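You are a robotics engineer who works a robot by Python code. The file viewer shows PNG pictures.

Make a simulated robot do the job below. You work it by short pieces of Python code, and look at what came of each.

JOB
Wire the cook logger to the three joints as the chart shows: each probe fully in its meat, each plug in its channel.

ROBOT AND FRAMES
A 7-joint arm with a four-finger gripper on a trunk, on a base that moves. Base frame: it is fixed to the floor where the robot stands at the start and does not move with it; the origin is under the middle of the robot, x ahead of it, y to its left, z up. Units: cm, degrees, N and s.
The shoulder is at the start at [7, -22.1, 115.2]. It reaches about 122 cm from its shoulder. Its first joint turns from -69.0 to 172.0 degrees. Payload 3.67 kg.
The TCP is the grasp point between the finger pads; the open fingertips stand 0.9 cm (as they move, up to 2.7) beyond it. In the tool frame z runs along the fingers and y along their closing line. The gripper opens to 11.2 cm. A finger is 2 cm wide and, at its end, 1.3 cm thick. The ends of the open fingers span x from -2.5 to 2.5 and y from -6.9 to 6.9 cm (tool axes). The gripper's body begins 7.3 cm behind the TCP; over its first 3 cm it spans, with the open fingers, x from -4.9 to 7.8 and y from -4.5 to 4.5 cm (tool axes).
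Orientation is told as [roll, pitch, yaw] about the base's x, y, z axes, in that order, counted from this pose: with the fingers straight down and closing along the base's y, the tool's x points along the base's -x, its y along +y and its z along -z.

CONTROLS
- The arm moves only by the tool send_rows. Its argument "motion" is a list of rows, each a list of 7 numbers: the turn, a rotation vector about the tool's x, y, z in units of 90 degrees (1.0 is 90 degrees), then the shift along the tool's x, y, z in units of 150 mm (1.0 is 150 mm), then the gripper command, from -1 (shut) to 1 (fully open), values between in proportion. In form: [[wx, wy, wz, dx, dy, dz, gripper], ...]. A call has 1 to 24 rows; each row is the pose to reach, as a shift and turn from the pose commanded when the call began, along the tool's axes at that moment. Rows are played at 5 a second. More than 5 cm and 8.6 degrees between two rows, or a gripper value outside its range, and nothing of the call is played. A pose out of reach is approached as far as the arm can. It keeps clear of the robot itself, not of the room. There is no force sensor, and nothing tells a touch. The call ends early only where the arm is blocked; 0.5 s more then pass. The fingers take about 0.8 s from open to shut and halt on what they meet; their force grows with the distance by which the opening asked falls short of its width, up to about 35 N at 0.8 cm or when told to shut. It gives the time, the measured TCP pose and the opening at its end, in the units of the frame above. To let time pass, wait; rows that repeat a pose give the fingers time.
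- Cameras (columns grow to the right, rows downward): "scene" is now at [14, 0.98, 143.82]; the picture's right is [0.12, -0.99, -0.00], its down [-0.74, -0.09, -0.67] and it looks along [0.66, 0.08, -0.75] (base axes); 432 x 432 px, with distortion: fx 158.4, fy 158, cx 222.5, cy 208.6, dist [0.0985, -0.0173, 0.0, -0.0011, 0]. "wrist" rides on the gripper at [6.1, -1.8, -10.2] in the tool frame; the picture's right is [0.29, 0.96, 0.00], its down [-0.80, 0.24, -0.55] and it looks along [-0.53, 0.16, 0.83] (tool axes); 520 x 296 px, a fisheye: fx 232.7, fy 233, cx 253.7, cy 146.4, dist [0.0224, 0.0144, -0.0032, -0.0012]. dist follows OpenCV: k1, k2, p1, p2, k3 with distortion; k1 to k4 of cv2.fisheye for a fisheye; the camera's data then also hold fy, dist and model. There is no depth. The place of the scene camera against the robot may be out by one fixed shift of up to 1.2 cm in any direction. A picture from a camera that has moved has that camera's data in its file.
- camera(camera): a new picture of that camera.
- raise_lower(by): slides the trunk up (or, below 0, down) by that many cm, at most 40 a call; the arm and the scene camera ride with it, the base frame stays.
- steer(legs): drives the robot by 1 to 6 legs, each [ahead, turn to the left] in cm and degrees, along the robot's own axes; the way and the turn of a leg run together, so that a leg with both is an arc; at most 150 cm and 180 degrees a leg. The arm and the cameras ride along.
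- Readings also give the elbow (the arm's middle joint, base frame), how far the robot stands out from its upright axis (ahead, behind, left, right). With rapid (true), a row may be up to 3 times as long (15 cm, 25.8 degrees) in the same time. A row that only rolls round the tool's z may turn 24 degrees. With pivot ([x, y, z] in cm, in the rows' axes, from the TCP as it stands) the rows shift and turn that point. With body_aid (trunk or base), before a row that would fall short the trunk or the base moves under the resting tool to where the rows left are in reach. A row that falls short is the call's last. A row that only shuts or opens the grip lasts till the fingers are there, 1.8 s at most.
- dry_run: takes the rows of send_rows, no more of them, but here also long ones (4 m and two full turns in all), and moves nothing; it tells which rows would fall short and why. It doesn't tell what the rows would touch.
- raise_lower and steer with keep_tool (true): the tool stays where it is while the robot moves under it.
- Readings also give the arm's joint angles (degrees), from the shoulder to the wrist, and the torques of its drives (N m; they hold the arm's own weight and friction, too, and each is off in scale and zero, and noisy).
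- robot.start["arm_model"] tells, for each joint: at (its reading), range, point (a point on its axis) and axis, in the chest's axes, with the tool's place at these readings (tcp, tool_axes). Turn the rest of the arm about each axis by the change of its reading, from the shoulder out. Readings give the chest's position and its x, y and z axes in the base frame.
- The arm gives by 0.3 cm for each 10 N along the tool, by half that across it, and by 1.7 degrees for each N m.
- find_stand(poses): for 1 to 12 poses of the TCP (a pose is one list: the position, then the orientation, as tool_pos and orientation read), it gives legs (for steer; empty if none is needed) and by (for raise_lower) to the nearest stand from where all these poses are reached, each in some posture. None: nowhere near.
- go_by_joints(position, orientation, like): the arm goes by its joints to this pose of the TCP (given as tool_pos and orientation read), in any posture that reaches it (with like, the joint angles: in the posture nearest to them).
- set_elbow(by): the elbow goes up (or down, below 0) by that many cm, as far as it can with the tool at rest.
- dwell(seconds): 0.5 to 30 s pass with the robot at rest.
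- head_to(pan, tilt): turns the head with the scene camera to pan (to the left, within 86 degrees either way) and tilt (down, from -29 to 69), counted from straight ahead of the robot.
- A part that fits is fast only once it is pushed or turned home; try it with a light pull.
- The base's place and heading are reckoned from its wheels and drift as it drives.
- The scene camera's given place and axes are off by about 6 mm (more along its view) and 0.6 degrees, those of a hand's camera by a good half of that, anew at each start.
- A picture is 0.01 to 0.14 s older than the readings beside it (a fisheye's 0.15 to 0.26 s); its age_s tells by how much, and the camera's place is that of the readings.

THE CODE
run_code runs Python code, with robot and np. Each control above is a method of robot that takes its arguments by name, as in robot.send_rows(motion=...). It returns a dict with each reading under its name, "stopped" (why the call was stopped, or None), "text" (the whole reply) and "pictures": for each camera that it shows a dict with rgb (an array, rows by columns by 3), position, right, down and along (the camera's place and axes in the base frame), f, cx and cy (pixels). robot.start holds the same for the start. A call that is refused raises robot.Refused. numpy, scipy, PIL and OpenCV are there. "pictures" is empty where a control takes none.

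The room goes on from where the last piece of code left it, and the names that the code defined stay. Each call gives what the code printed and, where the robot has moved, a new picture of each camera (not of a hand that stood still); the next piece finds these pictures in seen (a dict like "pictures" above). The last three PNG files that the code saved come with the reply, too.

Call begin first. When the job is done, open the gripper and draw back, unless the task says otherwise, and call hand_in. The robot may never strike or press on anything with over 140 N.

Request:
begin()

```text
The code runs in /workdir/runs/start0.
time_s: 0.0
tool_pos: [48.54, -55.04, 109.52]
orientation: [0.0, 0.0, 0.0]
grip_width: 11.18
joint angles: [169.5, 12.2, -35.7, 121.3, -5.2, -43.1, -33.5]
joint torques: [30.84, -17.85, 0.16, -11.16, 0.24, -0.16, 0.0]
elbow: [18.97, -35.13, 164.05]
trunk travel left (down, up): [-60.0, 24.0]
robot x, y, heading: [-0.04, 0.09, -0.1]
stands out: [55.5, 28.0, 30.0, 62.9]
chest position: [0.05, -0.07, 115.17]
chest axes: [[1.0, 0.0, -0.0001], [0.0, 1.0, 0.0005], [0.0001, -0.0005, 1.0]]
head pan, tilt: [6.7, 48.2]
at 0 s; pictures: scene, wrist
```

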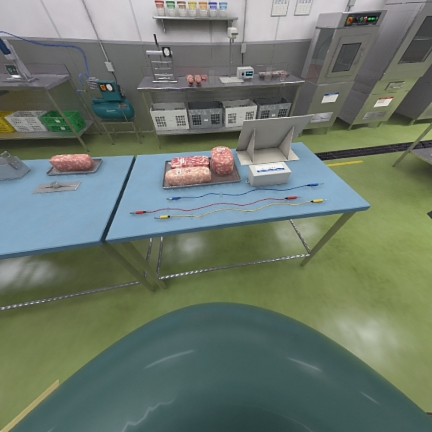

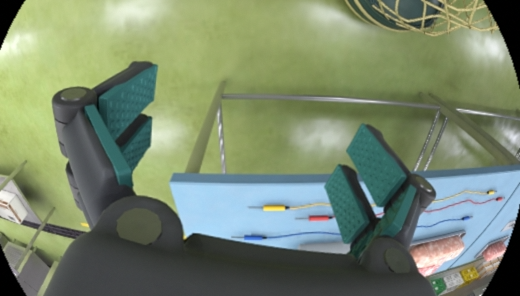

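```python
from PIL import Image
import cv2, json
s=robot.start
for k,v in s.items():
    if k!='pictures': print(k, v)
for c,p in s['pictures'].items():
    print(c,{k:v for k,v in p.items() if k!='rgb'})
im=Image.fromarray(s['pictures']['scene']['rgb'])
im.crop((110,90,390,260)).resize((1400,850),Image.BICUBIC).save('a.png')
```

```text
stopped None
text time_s: 0.0
tool_pos: [48.54, -55.04, 109.52]
orientation: [0.0, 0.0, 0.0]
grip_width: 11.18
joint angles: [169.5, 12.2, -35.7, 121.3, -5.2, -43.1, -33.5]
joint torques: [30.84, -17.85, 0.16, -11.16, 0.24, -0.16, 0.0]
elbow: [18.97, -35.13, 164.05]
trunk travel left (down, up): [-60.0, 24.0]
robot x, y, heading: [-0.04, 0.09, -0.1]
stands out: [55.5, 28.0, 30.0, 62.9]
chest position: [0.05, -0.07, 115.17]
chest axes: [[1.0, 0.0, -0.0001], [0.0, 1.0, 0.0005], [0.0001, -0.0005, 1.0]]
head pan, tilt: [6.7, 48.2]
time_s 0.0
tool_pos [48.54, -55.04, 109.52]
orientation [0.0, 0.0, 0.0]
grip_width 11.18
joint angles [169.5, 12.2, -35.7, 121.3, -5.2, -43.1, -33.5]
joint torques [30.84, -17.85, 0.16, -11.16, 0.24, -0.16, 0.0]
elbow [18.97, -35.13, 164.05]
trunk travel left (down, up) [-60.0, 24.0]
robot x, y, heading [-0.04, 0.09, -0.1]
stands out [55.5, 28.0, 30.0, 62.9]
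chest position [0.05, -0.07, 115.17]
chest axes [[1.0, 0.0, -0.0001], [0.0, 1.0, 0.0005], [0.0001, -0.0005, 1.0]]
head pan, tilt [6.7, 48.2]
arm_model {'at': [169.49, 12.18, -35.71, 121.34, -5.2, -43.12, -33.52], 'range': [[-66.0, 170.0], [-23.0, 147.0], [-147.0, 147.0], [2.0, 144.0], [-164.0, 164.0], [-115.0, 115.0], [-172.0, 172.0]], 'point': [[6.99, -13.56, 0.02], [6.99, -22.09, 0.02], [9.77, -25.38, 15.01], [19.09, -35.13, 49.02], [29.88, -42.67, 40.31], [48.49, -55.01, 16.49], [48.49, -55.01, 10.99]], 'axis': [[0.0, -1.0, 0.0005], [0.9832, -0.0001, -0.1823], [0.1782, -0.2105, 0.9612], [0.6051, 0.7938, 0.0616], [0.5701, -0.3779, -0.7295], [-0.5522, -0.8337, 0.0004], [0.0002, -0.0006, -1.0]], 'slides': [False, False, False, False, False, False, False], 'tcp': [48.49, -55.02, -5.66], 'tool_axes': [[-1.0, -0.0001, -0.0002], [-0.0001, 1.0, -0.0006], [0.0002, -0.0006, -1.0]]}
scene {'position': array([ 14.  ,   0.98, 143.82]), 'right': array([ 1.162e-01, -9.932e-01, -5.000e-04]), 'down': array([-0.7405, -0.0863, -0.6665]), 'along': array([ 0.6619,  0.0778, -0.7455]), 'f': 158.4, 'cx': 222.5, 'cy': 208.6, 'fy': 158.0, 'dist': array([ 0.0985, -0.0173,  0.    , -0.0011,  0.    ]), 'model': 'radial', 'age_s': 0.04}
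wrist {'position': array([ 42.41, -56.94, 119.79]), 'right': array([-0.2872,  0.9579,  0.0011]), 'down': array([0.7978, 0.2385, 0.5537]), 'along': array([ 0.5301,  0.1599, -0.8327]), 'f': 232.7, 'cx': 253.7, 'cy': 146.4, 'fy': 233.0, 'dist': array([ 0.0224,  0.0144, -0.0032, -0.0012]), 'model': 'fisheye', 'age_s': 0.185}
at 0 s; pictures: a.png
```

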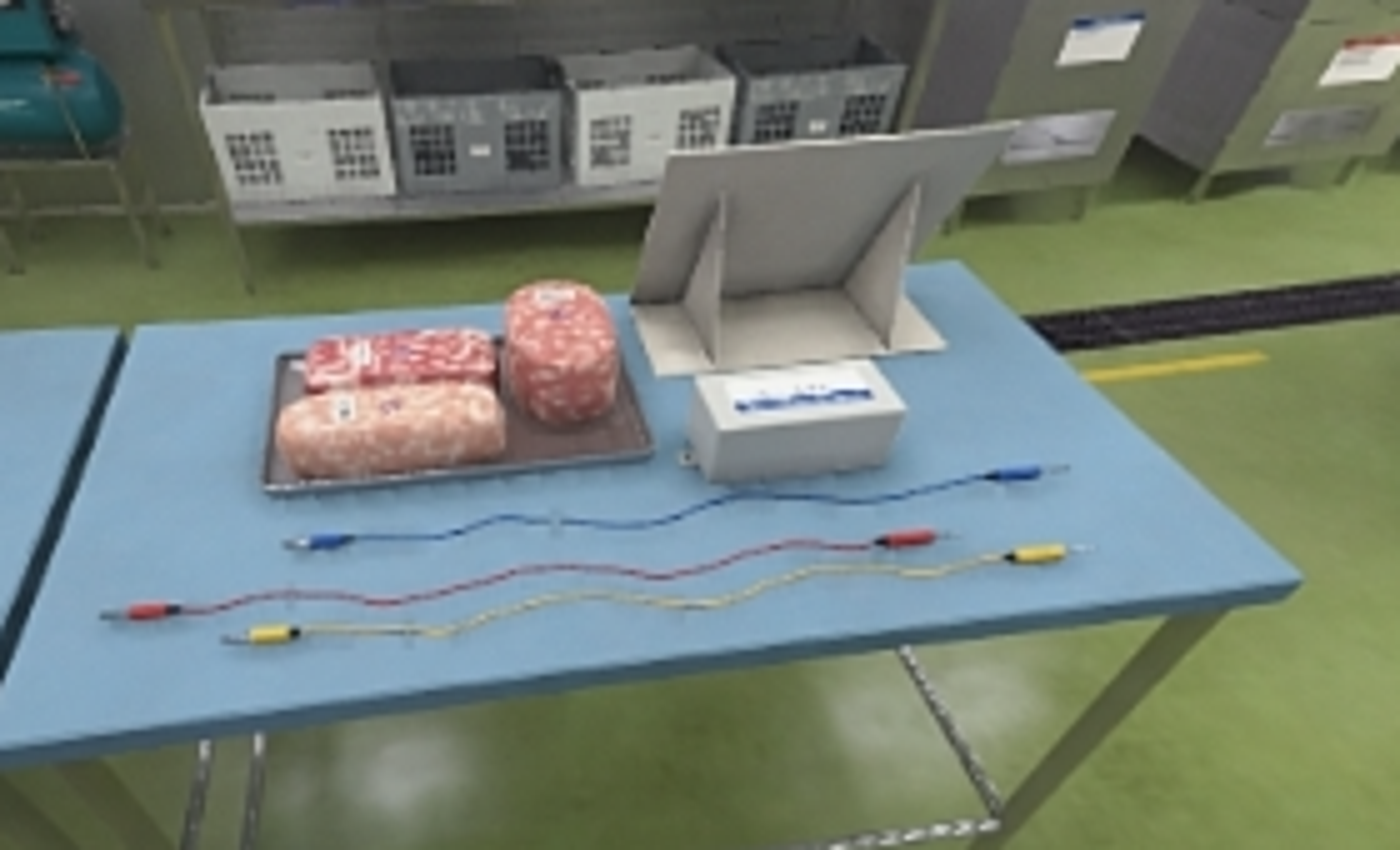

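```python
from scipy.spatial.transform import Rotation as Rot
np.set_printoptions(precision=2,suppress=True,linewidth=160)
def KD(p):
    return np.array([[p['f'],0,p['cx']],[0,p.get('fy',p['f']),p['cy']],[0,0,1.]]), np.array(p['dist'],float)
def CR(p):
    return np.array([p['right'],p['down'],p['along']],float).T
def ray(p,uv):
    K,D=KD(p); pts=np.array(uv,float).reshape(-1,1,2)
    if p['model']=='fisheye': n=cv2.fisheye.undistortPoints(pts,K,D)
    else: n=cv2.undistortPointsIter(pts,K,D,None,None,(3,100,1e-9))
    n=n.reshape(-1,2); d=np.c_[n,np.ones(len(n))]@CR(p).T
    d/=np.linalg.norm(d,axis=1)[:,None]
    return d if np.ndim(uv)>1 else d[0]
def proj(p,X):
    X2=np.array(X,float).reshape(-1,3); c=(X2-p['position'])@CR(p); K,D=KD(p)
    if p['model']=='fisheye':
        r=np.hypot(c[:,0],c[:,1]); th=np.arctan2(r,c[:,2]); td=th*(1+D[0]*th**2+D[1]*th**4+D[2]*th**6+D[3]*th**8)
        uv=np.c_[K[0,0]*td*c[:,0]/np.maximum(r,1e-9)+K[0,2],K[1,1]*td*c[:,1]/np.maximum(r,1e-9)+K[1,2]]
    else:
        uv=cv2.projectPoints(c.reshape(-1,1,3),np.zeros(3),np.zeros(3),K,D)[0].reshape(-1,2)
    return uv if np.ndim(X)>1 else uv[0]
def onz(p,uv,z):
    d=ray(p,uv); o=np.array(p['position'])
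    if d.ndim==1: return o+d*(z-o[2])/d[2]
    return o+d*((z-o[2])/d[:,2])[:,None]
def tri(obs):
    A=np.zeros((3,3));b=np.zeros(3)
    for p,uv in obs:
        d=ray(p,uv);M=np.eye(3)-np.outer(d,d);A+=M;b+=M@p['position']
    X=np.linalg.solve(A,b)
    return X,[np.round(proj(p,X)-np.array(uv),1) for p,uv in obs]
def crop(p,box,k,name,grid=True):
    from PIL import ImageDraw
    rgb=p['rgb'] if isinstance(p,dict) else p
    x0,y0,x1,y1=[int(v) for v in box]
    im=Image.fromarray(rgb).crop((x0,y0,x1,y1)).resize(((x1-x0)*k,(y1-y0)*k),Image.BICUBIC)
    if grid:
        d=ImageDraw.Draw(im); st=10 if k>=5 else 20
        for x in range((x0//st+1)*st,x1,st):
            X=(x-x0+.5)*k; d.line([(X,0),(X,8)],fill=(255,255,0)); d.text((X+2,8),str(x),fill=(255,255,0))
        for y in range((y0//st+1)*st,y1,st):
            Y=(y-y0+.5)*k; d.line([(0,Y),(8,Y)],fill=(255,255,0)); d.text((10,Y-5),str(y),fill=(255,255,0))
    if name: im.save(name)
    return im
S0=s['pictures']['scene'];W0=s['pictures']['wrist']
print(tri([(S0,(370,206)),(W0,(171,180))]))
print(tri([(S0,(317.5,200.5)),(W0,(274,208))]))
print(tri([(S0,(291.5,197.5)),(W0,(319,218))]))
print(tri([(S0,(313,184.3)),(W0,(254,237))]))
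print(tri([(S0,(164,216.5)),(W0,(491,193))]))
crop(W0,(160,160,520,296),4,'a.png')
```

```text
(array([ 78.8 , -64.76,  83.06]), [array([ 0.1, -1.1]), array([ 0.5, -2.4])])
(array([ 79.17, -40.94,  84.09]), [array([ 0.2, -1.2]), array([ 0.5, -2.7])])
(array([ 80.33, -28.55,  83.82]), [array([ 0.1, -1.1]), array([ 0.4, -2.4])])
(array([ 92.  , -41.86,  84.12]), [array([ 0.2, -0.7]), array([ 0.3, -1.5])])
(array([59.48, 34.66, 84.05]), [array([ 0. , -1.1]), array([ 0.1, -1.6])])
at 0 s; pictures: a.png
```

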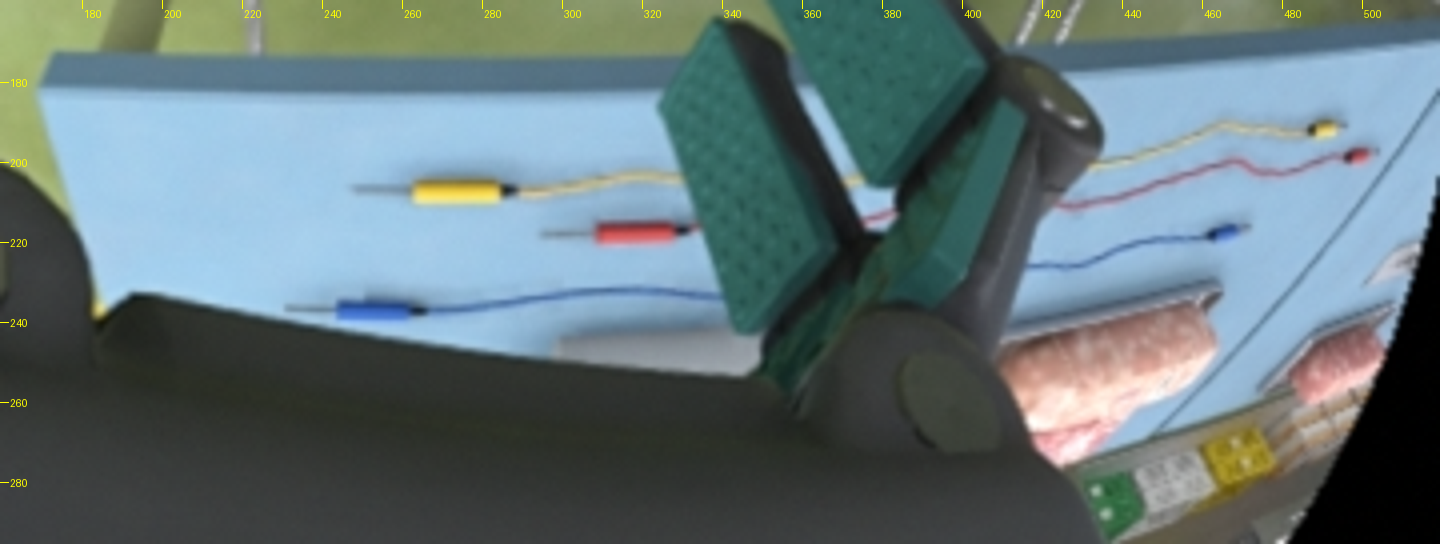

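```python
def c2(x,y): return (110+x/5-.4,90+y/5-.4)
for n,uv in dict(FR=(1300,580),BR=(958,263),BL=(135,327),FL=(0,715),trayFL=(265,490),trayFR=(652,455),trayBL=(275,358),logFL=(712,480),logFR=(887,462),chFL=(657,375),chFR=(945,347),chBL=(632,305)).items():
    print(n,onz(S0,c2(*uv),83))
for z in (100,105,110,115):
    print(z,onz(S0,c2(668,155),z),onz(S0,c2(1020,122),z))
def ortho(p,z,xr,yr,res=10):
    xs=np.arange(xr[1],xr[0],-1/res); ys=np.arange(yr[1],yr[0],-1/res)
    X,Y=np.meshgrid(xs,ys,indexing='ij')
    uv=proj(p,np.c_[X.ravel(),Y.ravel(),np.full(X.size,z)]).astype(np.float32).reshape(X.shape+(2,))
    return cv2.remap(p['rgb'],uv[...,0],uv[...,1],cv2.INTER_CUBIC)
Image.fromarray(ortho(S0,83,(30,200),(-150,150),4)).save('a.png')
Image.fromarray(S0['rgb']).resize((1296,1296),Image.BICUBIC).save('b.png')
```

```text
FR [ 78.36 -64.39  83.  ]
BR [144.34 -45.65  83.  ]
BL [111.35  73.16  83.  ]
FL [48.32 54.58 83.  ]
trayFL [80.13 43.37 83.  ]
trayFR [92.01 -0.6  83.  ]
trayBL [106.74  51.72  83.  ]
logFL [88.09 -7.81 83.  ]
logFR [ 93.55 -28.29  83.  ]
chFL [109.3   -0.48  83.  ]
chFR [119.71 -39.44  83.  ]
chBL [127.42   4.04  83.  ]
100 [136.77   0.75 100.  ] [150.9  -48.71 100.  ]
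105 [122.76   0.78 105.  ] [135.28 -43.04 105.  ]
110 [108.75   0.81 110.  ] [119.66 -37.37 110.  ]
115 [ 94.75   0.83 115.  ] [104.04 -31.7  115.  ]
at 0 s; pictures: a.png, b.png
```

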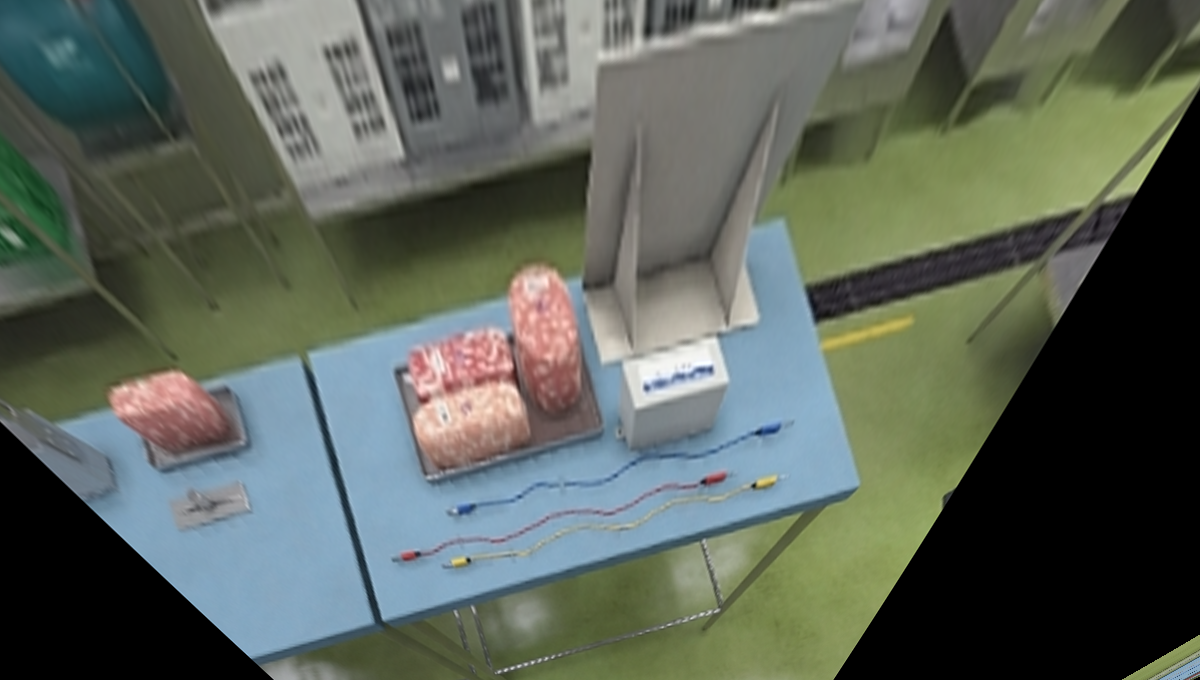

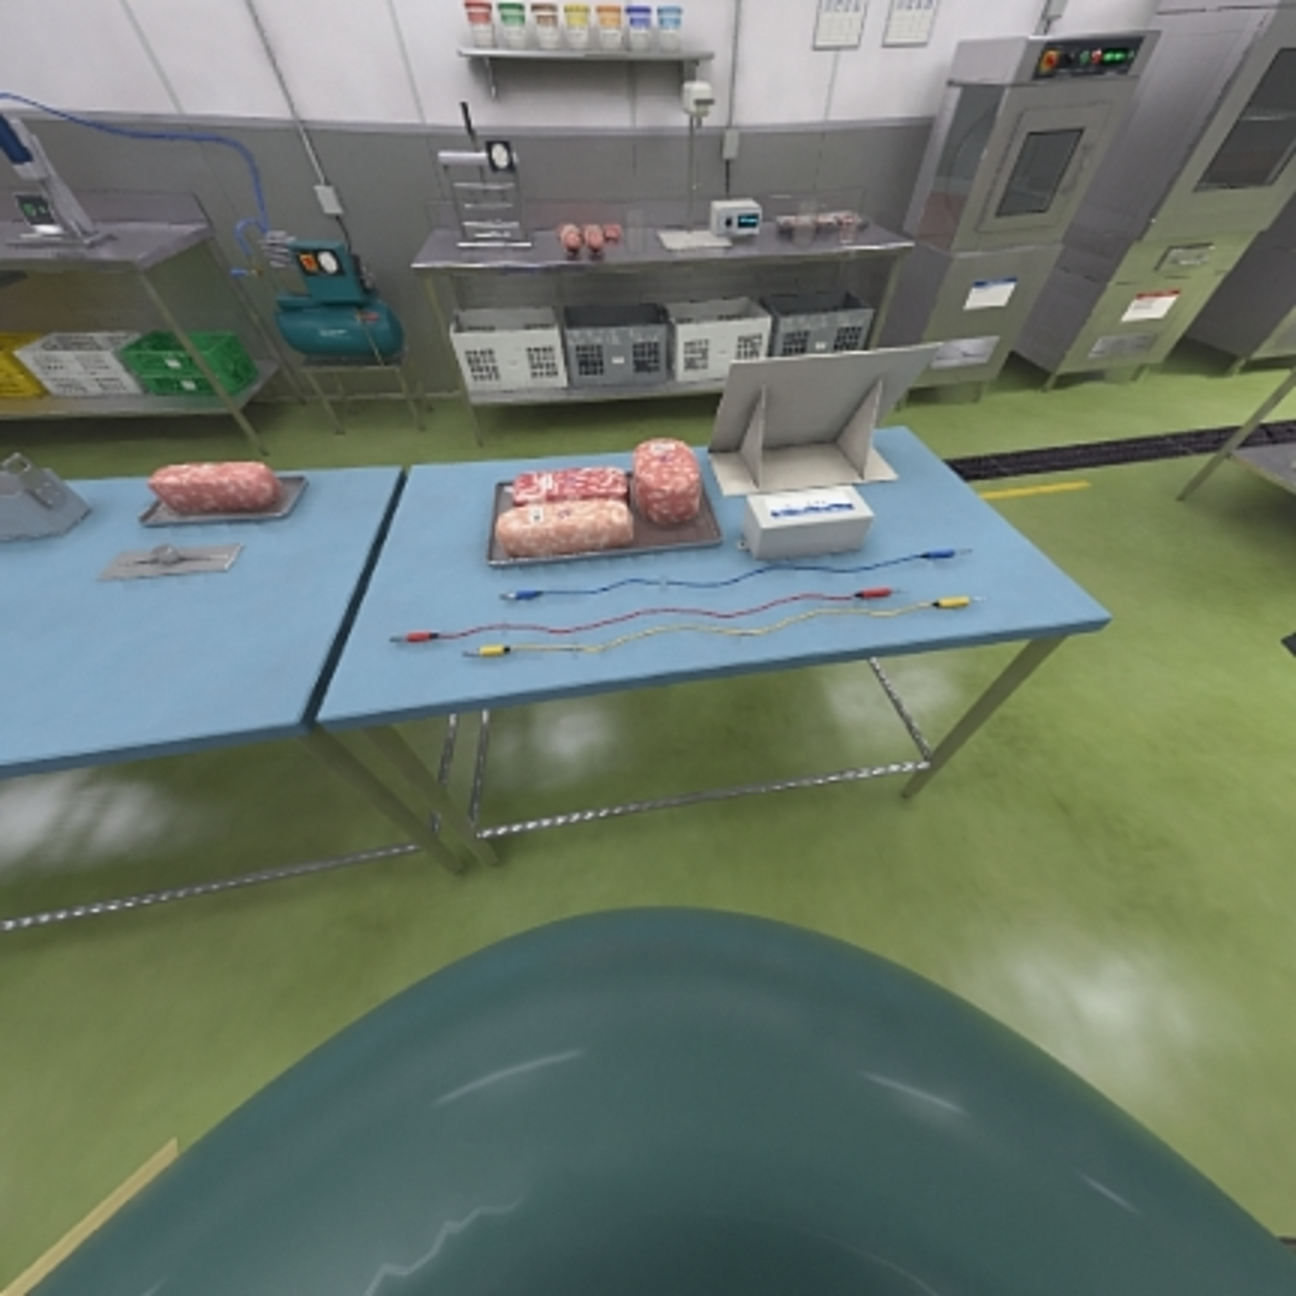

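```python
ims=[]
for pan,tilt in [(-75,40),(75,40),(-30,30)]:
    r=robot.head_to(pan=pan,tilt=tilt)
    p=r['pictures'].get('scene') or robot.camera(camera='scene')['pictures']['scene']
    ims.append(p)
print(r['text'])
Image.fromarray(np.hstack([p['rgb'] for p in ims[:2]])).resize((1728,864),Image.BICUBIC).save('a.png')
Image.fromarray(ims[2]['rgb']).resize((1080,1080),Image.BICUBIC).save('b.png')
```

```text
time_s: 6.9
tool_pos: [48.54, -55.04, 109.52]
orientation: [0.0, 0.0, 0.0]
grip_width: 11.18
joint angles: [169.5, 12.2, -35.7, 121.3, -5.2, -43.1, -33.5]
joint torques: [30.77, -17.57, 0.31, -11.32, 0.27, -0.17, 0.02]
elbow: [18.97, -35.13, 164.05]
trunk travel left (down, up): [-60.0, 24.0]
robot x, y, heading: [-0.04, 0.09, -0.1]
stands out: [55.5, 28.0, 30.0, 63.0]
chest position: [0.05, -0.07, 115.17]
chest axes: [[1.0, 0.0, -0.0001], [0.0, 1.0, 0.0005], [0.0001, -0.0005, 1.0]]
head pan, tilt: [-30.0, 29.9]
at 7 s; pictures: scene, wrist, a.png, b.png
```

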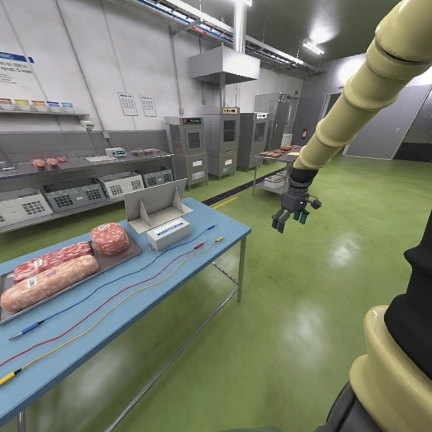

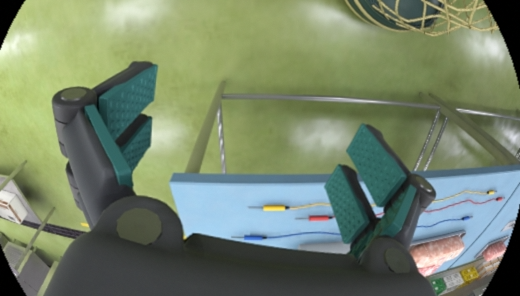

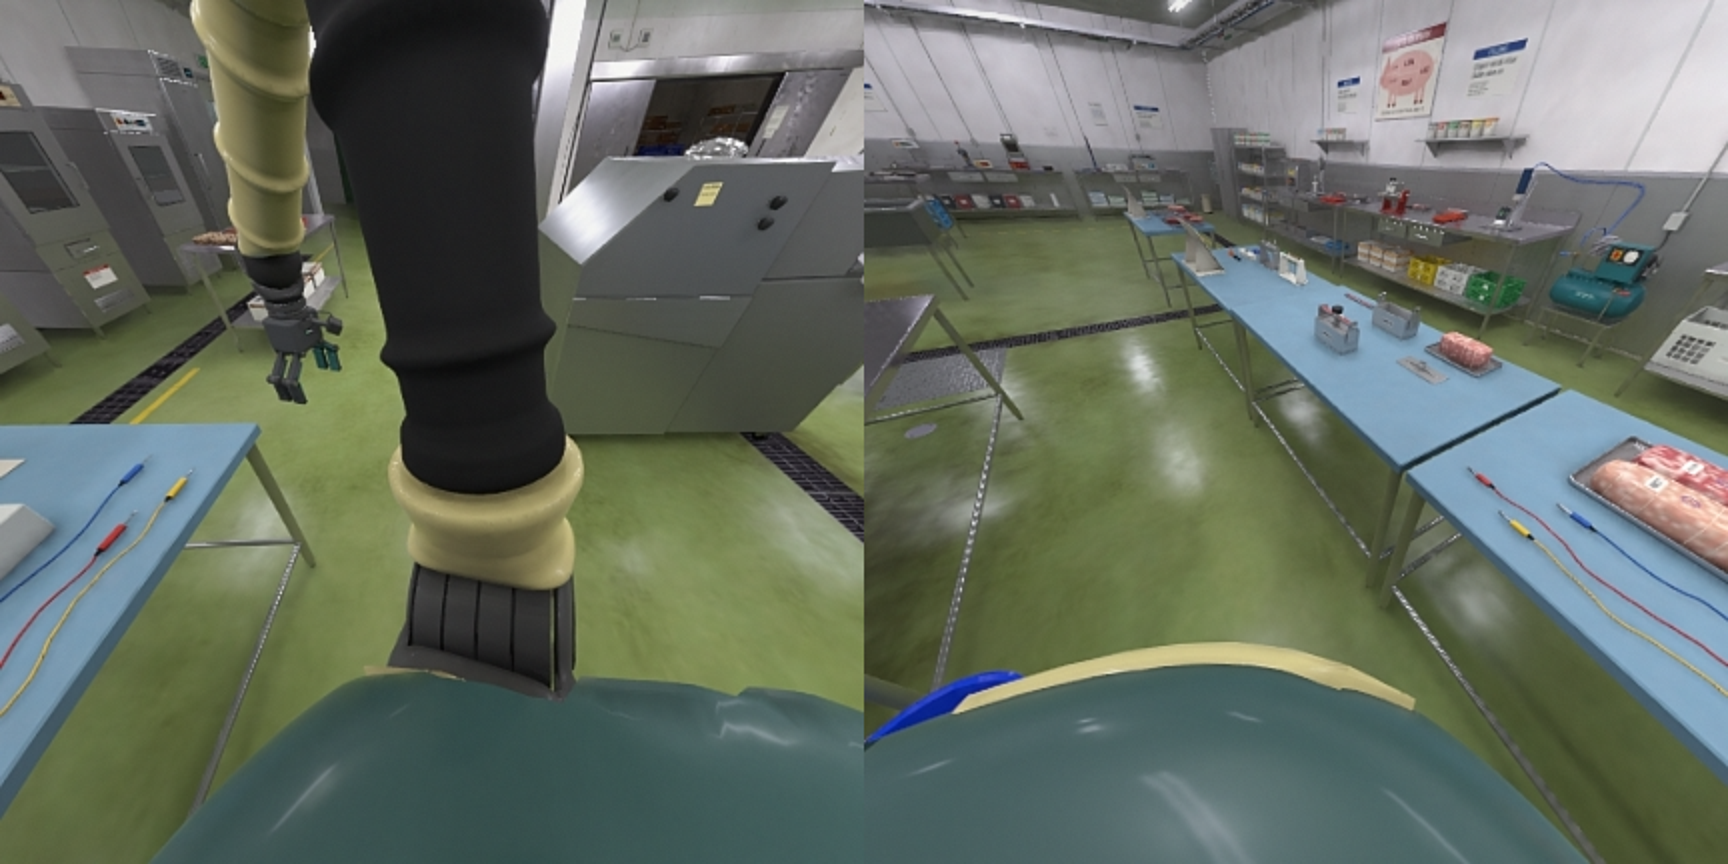

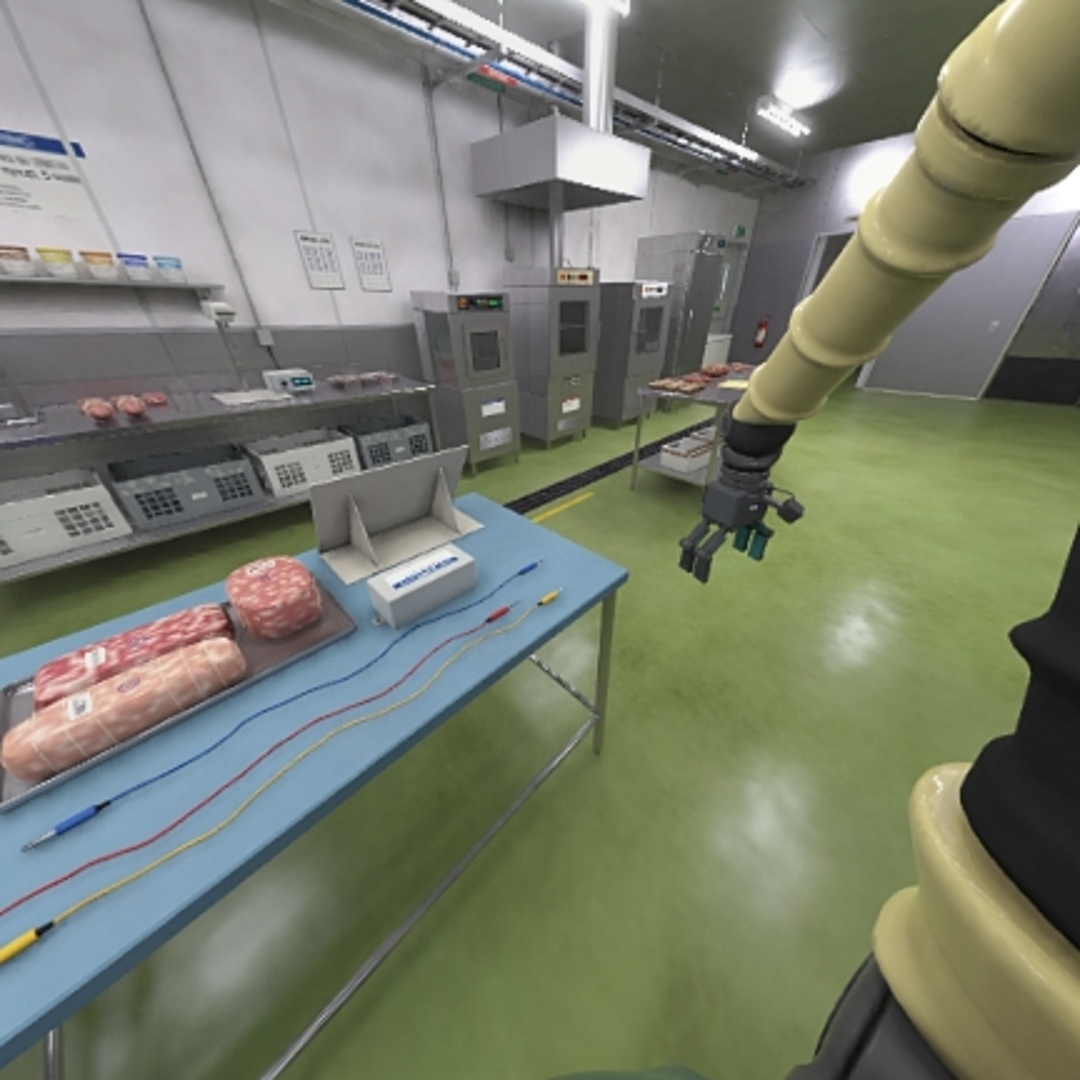

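```python
R0=np.diag([-1.,1,-1])
def o2R(o): return Rot.from_euler('xyz',o,degrees=True).as_matrix()@R0
def R2o(R): return Rot.from_matrix(R@R0.T).as_euler('xyz',degrees=True)
class St: pass
st=St(); st.g=1.0
def upd(r,sync=True):
    st.r=r; st.p=np.array(r['tool_pos'],float); st.R=o2R(r['orientation'])
    if sync: st.cp=st.p.copy(); st.cR=st.R.copy()
    if r.get('stopped'): print('STOPPED:',r['stopped'])
    return r
def show():
    r=st.r; print('t',r['time_s'],'p',r['tool_pos'],'o',r['orientation'],'w',r['grip_width'],'q',r['joint angles'],'elb',r['elbow'],'base',r['robot x, y, heading'],'trunk',r['trunk travel left (down, up)'])
upd(robot.head_to(pan=-10,tilt=45))
upd(robot.steer(legs=[[0,14.3],[20,0]]))
print(st.r['text'])
S1=robot.camera(camera='scene')['pictures']['scene']
crop(S1,(60,90,380,290),5,'a.png')
```

```text
time_s: 11.1
tool_pos: [79.92, -36.45, 109.56]
orientation: [0.0, 0.0, 14.4]
grip_width: 11.18
joint angles: [169.5, 12.2, -35.7, 121.3, -5.2, -43.2, -33.5]
joint torques: [30.64, -17.28, 0.28, -11.12, 0.28, -0.02, -0.01]
elbow: [46.53, -24.31, 164.26]
trunk travel left (down, up): [-60.0, 24.0]
robot x, y, heading: [19.01, 5.02, 14.2]
stands out: [55.5, 28.0, 30.0, 63.0]
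chest position: [19.37, 4.9, 115.18]
chest axes: [[0.9691, 0.2466, 0.0004], [-0.2466, 0.9691, 0.0003], [-0.0003, -0.0004, 1.0]]
head pan, tilt: [-10.0, 44.9]
at 11 s; pictures: scene, wrist, a.png
```

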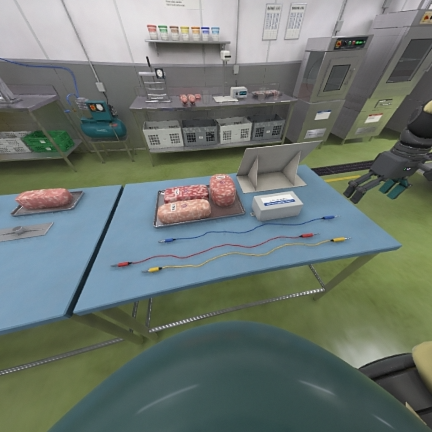

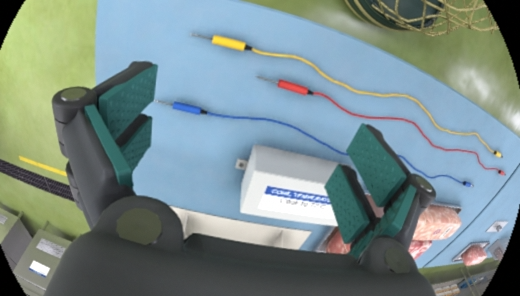

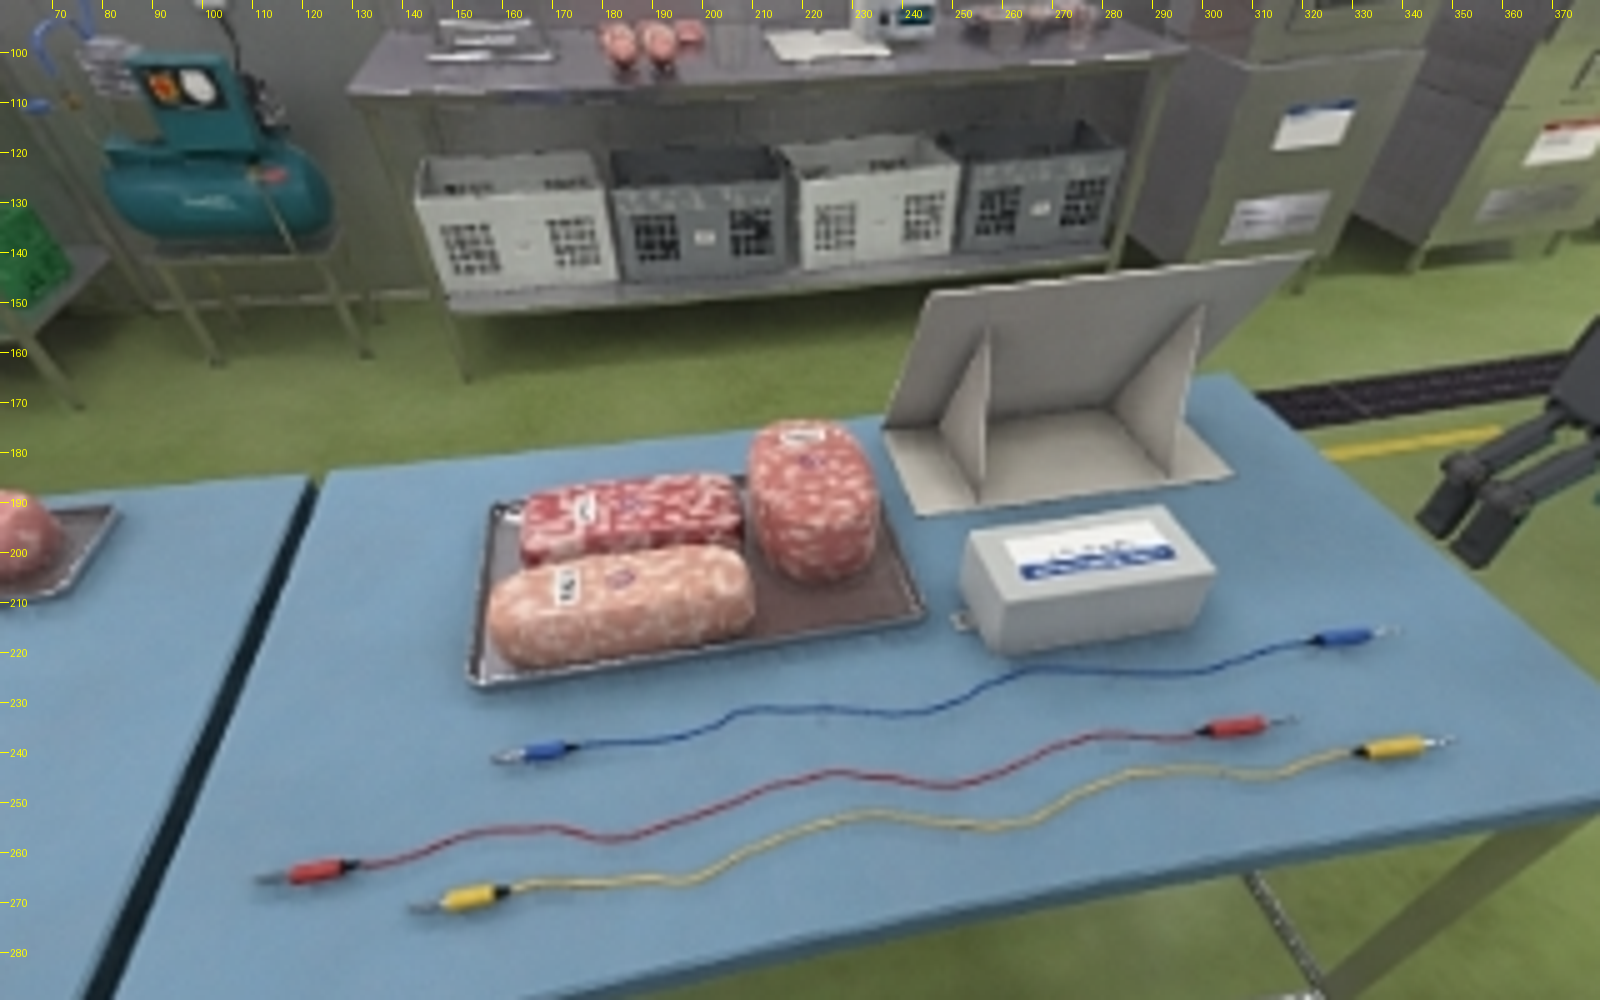

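```python
TH=14.25
RT=Rot.from_euler('z',TH,degrees=True).as_matrix()
def T(X): return np.array(X,float)@RT      # base -> table frame
def B(X): return np.array(X,float)@RT.T    # table -> base
def c3(x,y): return (60+x/5-.5,90+y/5-.5)
for n,a,b in [('chTL',(668,155),(930,292)),('chTR',(1020,122),(1311,252)),('chBL',(632,305),(883,428)),('chFL',(657,375),(918,517)),('chFR',(945,347),(1235,473)),('logTFL',(718,427),(1003,602)),('logTFR',(908,408),(1217,569)),('logTBL',(695,376),(968,532)),('logTBR',(868,360),(1165,505)),('meatlab',(555,294),(802,435)),('lab2',(343,408),(566,585)),('lab3',(357,352),(582,510)),('BR',(958,263),(1228,372))]:
    X,e=tri([(S0,c2(*a)),(S1,c3(*b))]); print(n,T(X),e)
W1=seen['wrist']
crop(W1,(140,20,520,260),4,'a.png')
```

```text
chTL [115.1  -28.41 106.49] [array([-0.,  0.]), array([ 0., -0.])]
chTR [113.22 -70.01 107.57] [array([-0.1,  0.2]), array([ 0.2, -0.2])]
chBL [131.36 -28.92  79.2 ] [array([-0.1,  0. ]), array([ 0.1, -0. ])]
chFL [107.43 -27.62  81.86] [array([-0.3,  0.1]), array([ 0.3, -0.1])]
chFR [108.96 -69.67  81.4 ] [array([ 0.2, -0.2]), array([-0.3,  0.2])]
logTFL [ 83.77 -28.76  90.24] [array([-0.3,  0.2]), array([ 0.4, -0.2])]
logTFR [ 85.72 -51.69  88.96] [array([-0.2,  0.1]), array([ 0.2, -0.1])]
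logTBL [ 95.42 -29.14  89.22] [array([-0.3,  0.1]), array([ 0.3, -0.1])]
logTBR [ 95.66 -50.98  89.31] [array([ 0.2, -0.1]), array([-0.2,  0.2])]
meatlab [114.2  -14.33  90.9 ] [array([-0.4,  0.1]), array([ 0.4, -0.1])]
lab2 [94.43 12.72 89.18] [array([-0.2, -0. ]), array([0.3, 0. ])]
lab3 [106.37  11.54  89.07] [array([-0.2, -0. ]), array([0.2, 0. ])]
BR [135.78 -84.64  79.35] [array([ 0.2, -0.1]), array([-0.2,  0.2])]
at 11 s; pictures: a.png
```

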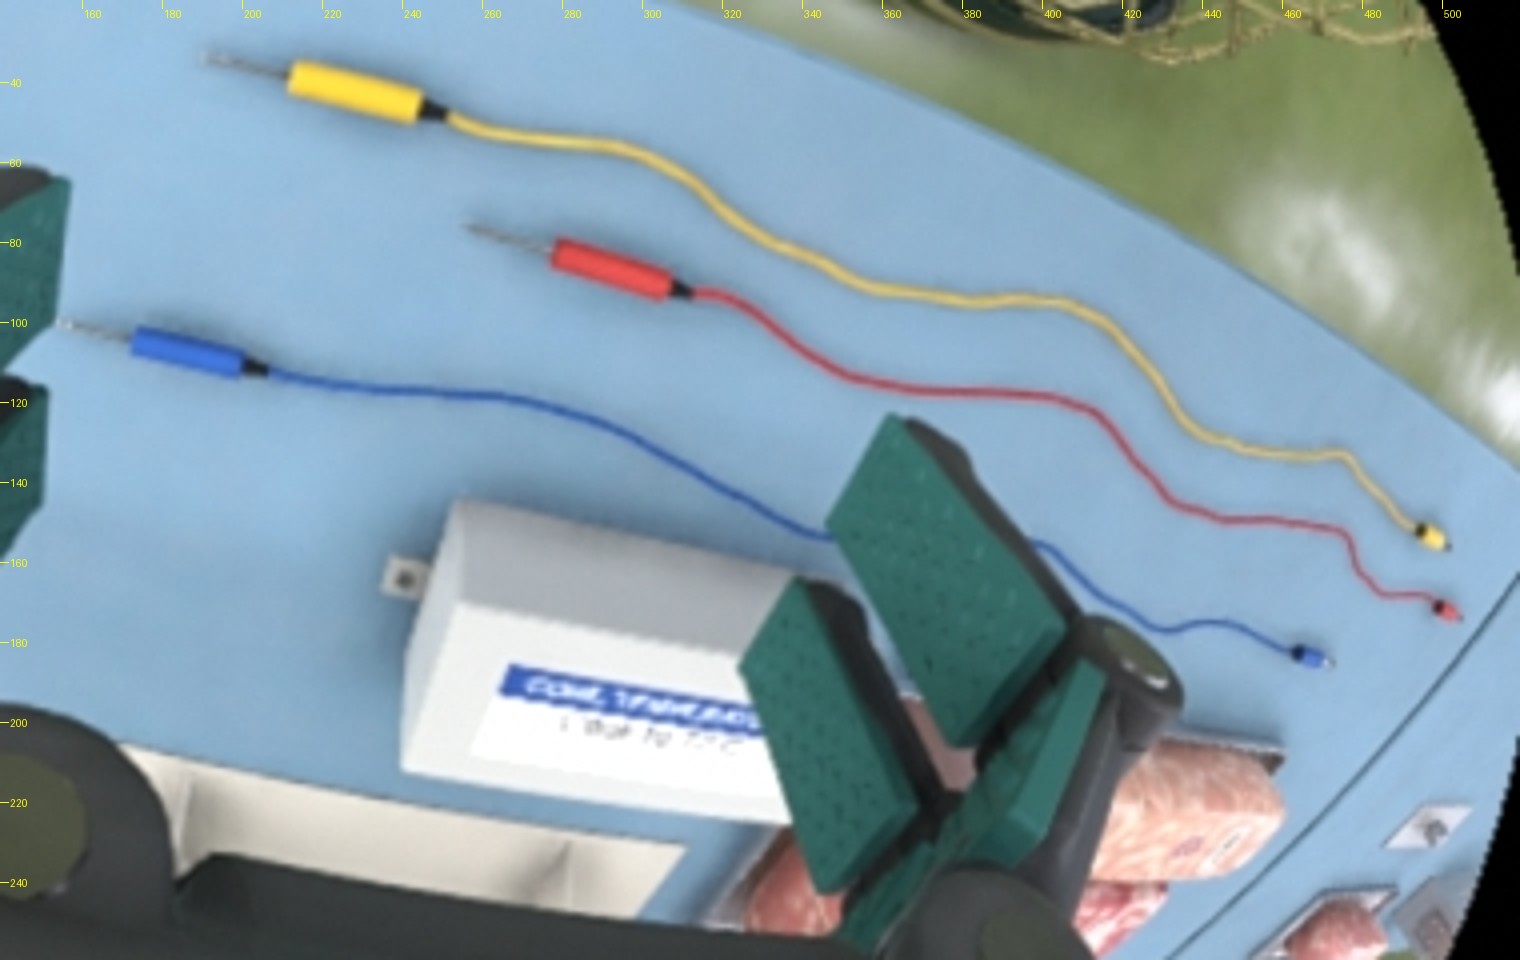

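```python
def rows_to(pos,R,g=None,step=3.0,astep=6.0,nmin=1,cp=None,cR=None):
    cp=st.cp if cp is None else cp; cR=st.cR if cR is None else cR
    d=cR.T@(np.array(pos,float)-cp); w=Rot.from_matrix(cR.T@R).as_rotvec(degrees=True)
    n=max(nmin,int(np.ceil(np.linalg.norm(d)/step)),int(np.ceil(np.linalg.norm(w)/astep)),1)
    return d,w,n
def move(pos=None,R=None,g=None,step=3.0,astep=6.0,nmin=1,hold=0,**kw):
    pos=st.cp.copy() if pos is None else np.array(pos,float); R=st.cR.copy() if R is None else R
    if g is not None: st.g=g
    while True:
        d,w,n=rows_to(pos,R,step=step,astep=astep,nmin=nmin)
        m=min(n,24-hold)
        rows=[list(w*(i/n)/90)+list(d*(i/n)/15)+[st.g] for i in range(1,m+1)]
        if m==n: rows+= [rows[-1]]*hold
        r=robot.send_rows(motion=rows,**kw)
        cp=st.cp+st.cR@(d*m/n); cR=st.cR@Rot.from_rotvec(w*m/n,degrees=True).as_matrix()
        upd(r,sync=False); st.cp,st.cR=cp,cR
        err=np.linalg.norm(st.p-cp); ea=np.degrees(Rot.from_matrix(st.R.T@cR).magnitude())
        if r.get('stopped') or err>1.5 or ea>5:
            print('ERR',err,ea,r['text']); st.cp=st.p.copy(); st.cR=st.R.copy(); raise RuntimeError('move short')
        if m==n: return r
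        nmin=max(1,nmin-m)
def TR(roll=0,pitch=0,yaw=0): return RT@o2R([roll,pitch,yaw])
def dry(pos,R):
    d,w,n=rows_to(pos,R); n=min(n,24)
    return robot.dry_run(motion=[list(w*(i/n)/90)+list(d*(i/n)/15)+[st.g] for i in range(1,n+1)])['text']
def cam(c='wrist'):
    return robot.camera(camera=c)['pictures'][c]
def showT():
    r=st.r; print('t',r['time_s'],'pT',T(st.p),'oT',R2o(RT.T@st.R),'err',T(st.p-st.cp),'w',r['grip_width'],'q',r['joint angles'],'elbT',T(r['elbow']),'trunk',r['trunk travel left (down, up)'])
showT()
move(B([72,-50,122]),TR())
showT()
print(dry(B([100,-40,122]),TR(0,0,90)))
print(dry(B([100,-40,122]),TR(0,0,-90)))
print(dry(B([100,-40,122]),TR(0,0,179)))
print(dry(B([100,-40,122]),TR(0,0,-179)))
```

```text
t 11.1 pT [ 68.49 -55.   109.56] oT [0.   0.   0.15] err [0. 0. 0.] w 11.18 q [169.5, 12.2, -35.7, 121.3, -5.2, -43.2, -33.5] elbT [ 39.11 -35.02 164.26] trunk [-60.0, 24.0]
t 12.6 pT [ 72.16 -50.07 122.01] oT [-0.1   0.    0.15] err [ 0.16 -0.07  0.01] w 11.18 q [169.7, -2.0, -36.7, 114.3, 9.0, -58.9, -40.7] elbT [ 39.14 -22.5  165.94] trunk [-60.0, 24.0]
every row is in reach
every row is in reach
every row is in reach
every row is in reach
at 13 s; pictures: scene, wrist
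```

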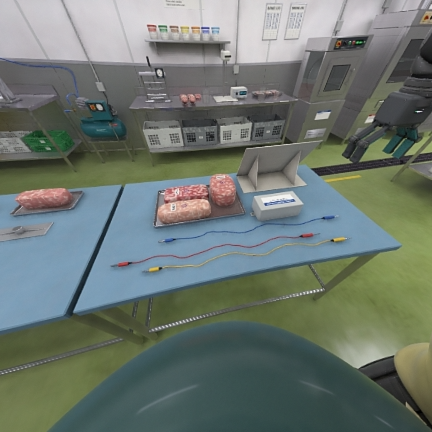

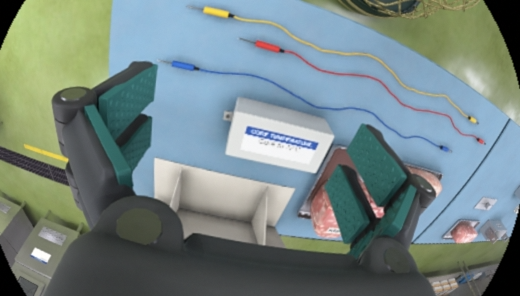

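```python
move(B([90,-42,122]),TR(0,0,-90),astep=8)
move(B([104,-40,120]),TR(0,0,-165),astep=8)
showT()
Wa=cam(); crop(Wa,(0,0,520,296),3,'a.png')
print(dry(B([135,-45,118]),TR(0,0,-165)))
```

```text
t 19.2 pT [104.16 -40.12 119.96] oT [  -0.1     0.2  -165.05] err [ 0.16 -0.12 -0.04] w 11.18 q [134.3, -13.7, -45.4, 75.5, 39.9, -78.2, 126.5] elbT [ 65.47 -12.01 148.86] trunk [-60.0, 24.0]
would fall short: row 7, 8, 9, 10, 11 (row 7: the arm is stretched; short by 2.3 cm and 0.0 degrees; no clear posture reaches the last pose from here; it does with the base 20.0 cm ahead and 0.0 to the left and the trunk moved by 15.0; with body_aid the robot looks for a place from which the rows are in reach)
at 19 s; pictures: scene, wrist, a.png
```

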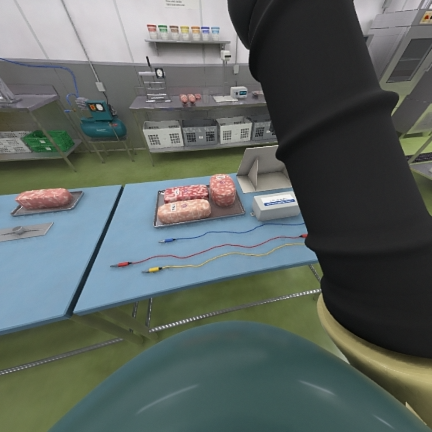

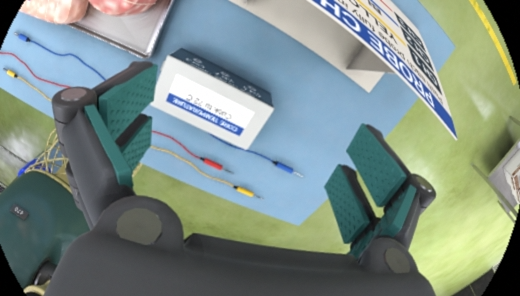

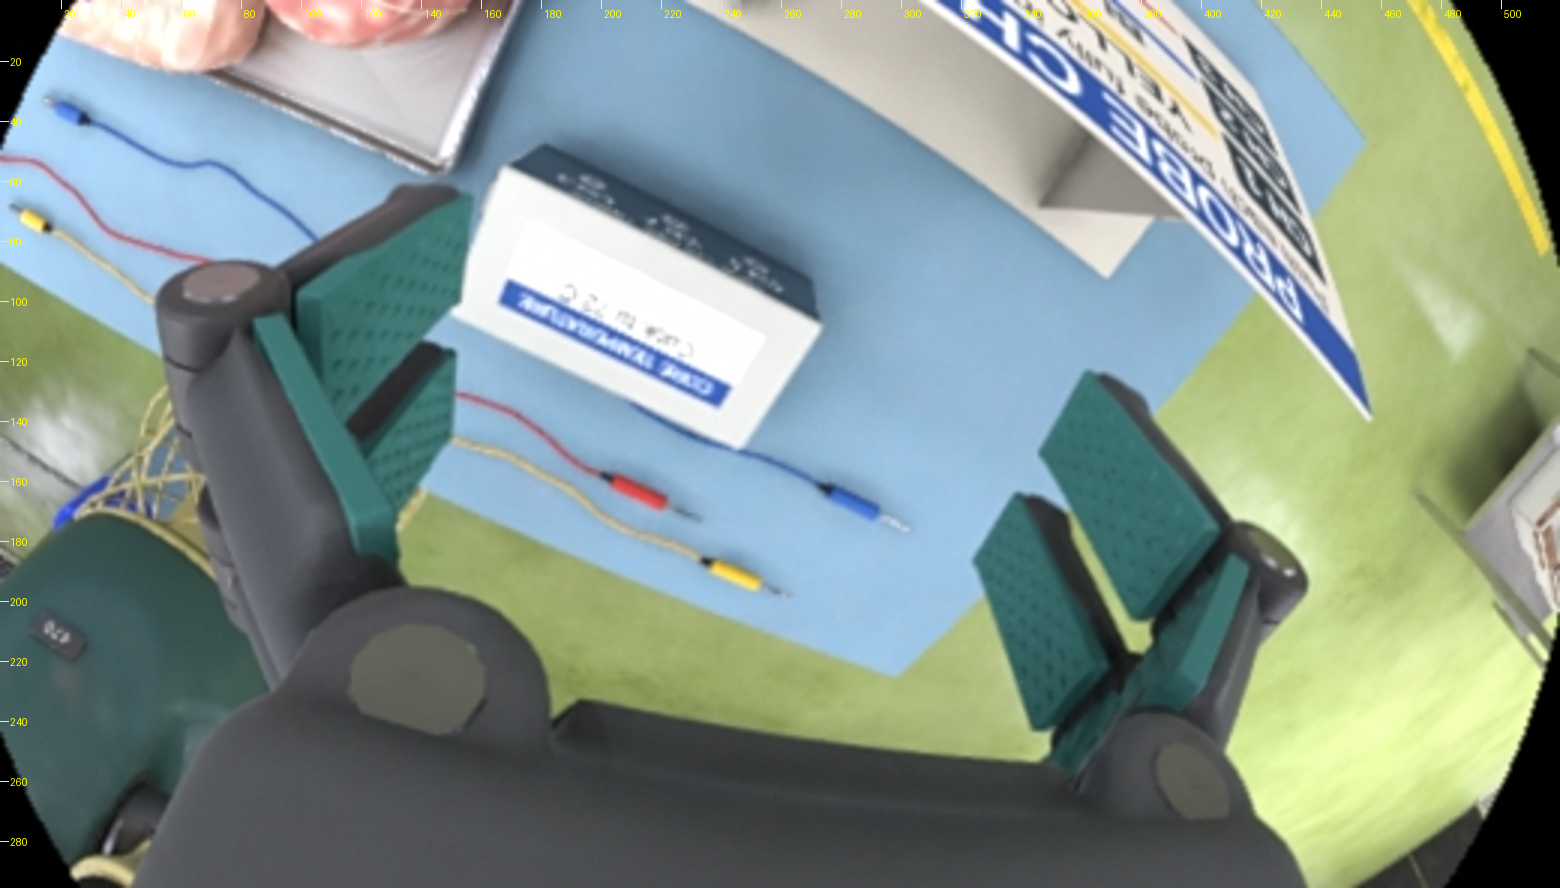

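```python
upd(robot.raise_lower(by=18,keep_tool=True)); showT()
Rl=RT@Rot.from_euler('y',-14,degrees=True).as_matrix()@o2R([0,0,-190])
print(T(Rl[:,2]))
print(dry(B([128,-46,119]),Rl))
```

```text
t 22.3 pT [104.12 -40.07 119.75] oT [  -0.2     0.2  -165.05] err [0. 0. 0.] w 11.18 q [126.2, -13.7, -41.2, 83.3, 45.5, -63.6, 122.2] elbT [ 69.98 -12.06 161.04] trunk [-78.0, 6.0]
[ 0.24  0.   -0.97]
every row is in reach
at 22 s; pictures: scene, wrist
```

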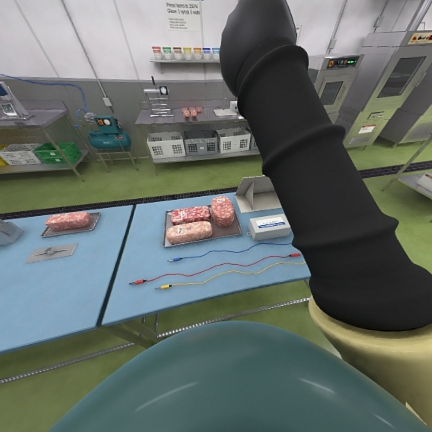

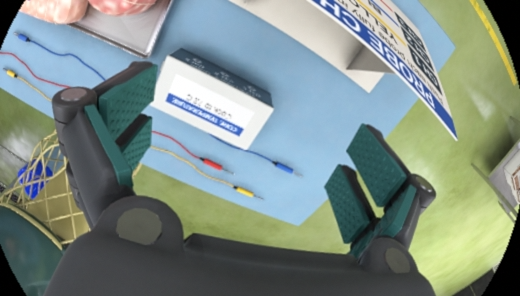

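```python
move(B([128,-46,119]),Rl); showT()
Wb=cam(); crop(Wb,(0,0,520,296),3,None,False).rotate(180).save('a.png')
```

```text
t 24.7 pT [127.95 -46.1  119.1 ] oT [ -2.    13.5  169.45] err [-0.05 -0.1   0.1 ] w 11.18 q [103.6, 5.0, -45.7, 26.3, 48.6, -71.7, 165.8] elbT [ 77.4  -29.08 142.6 ] trunk [-78.0, 6.0]
at 25 s; pictures: scene, wrist, a.png
```

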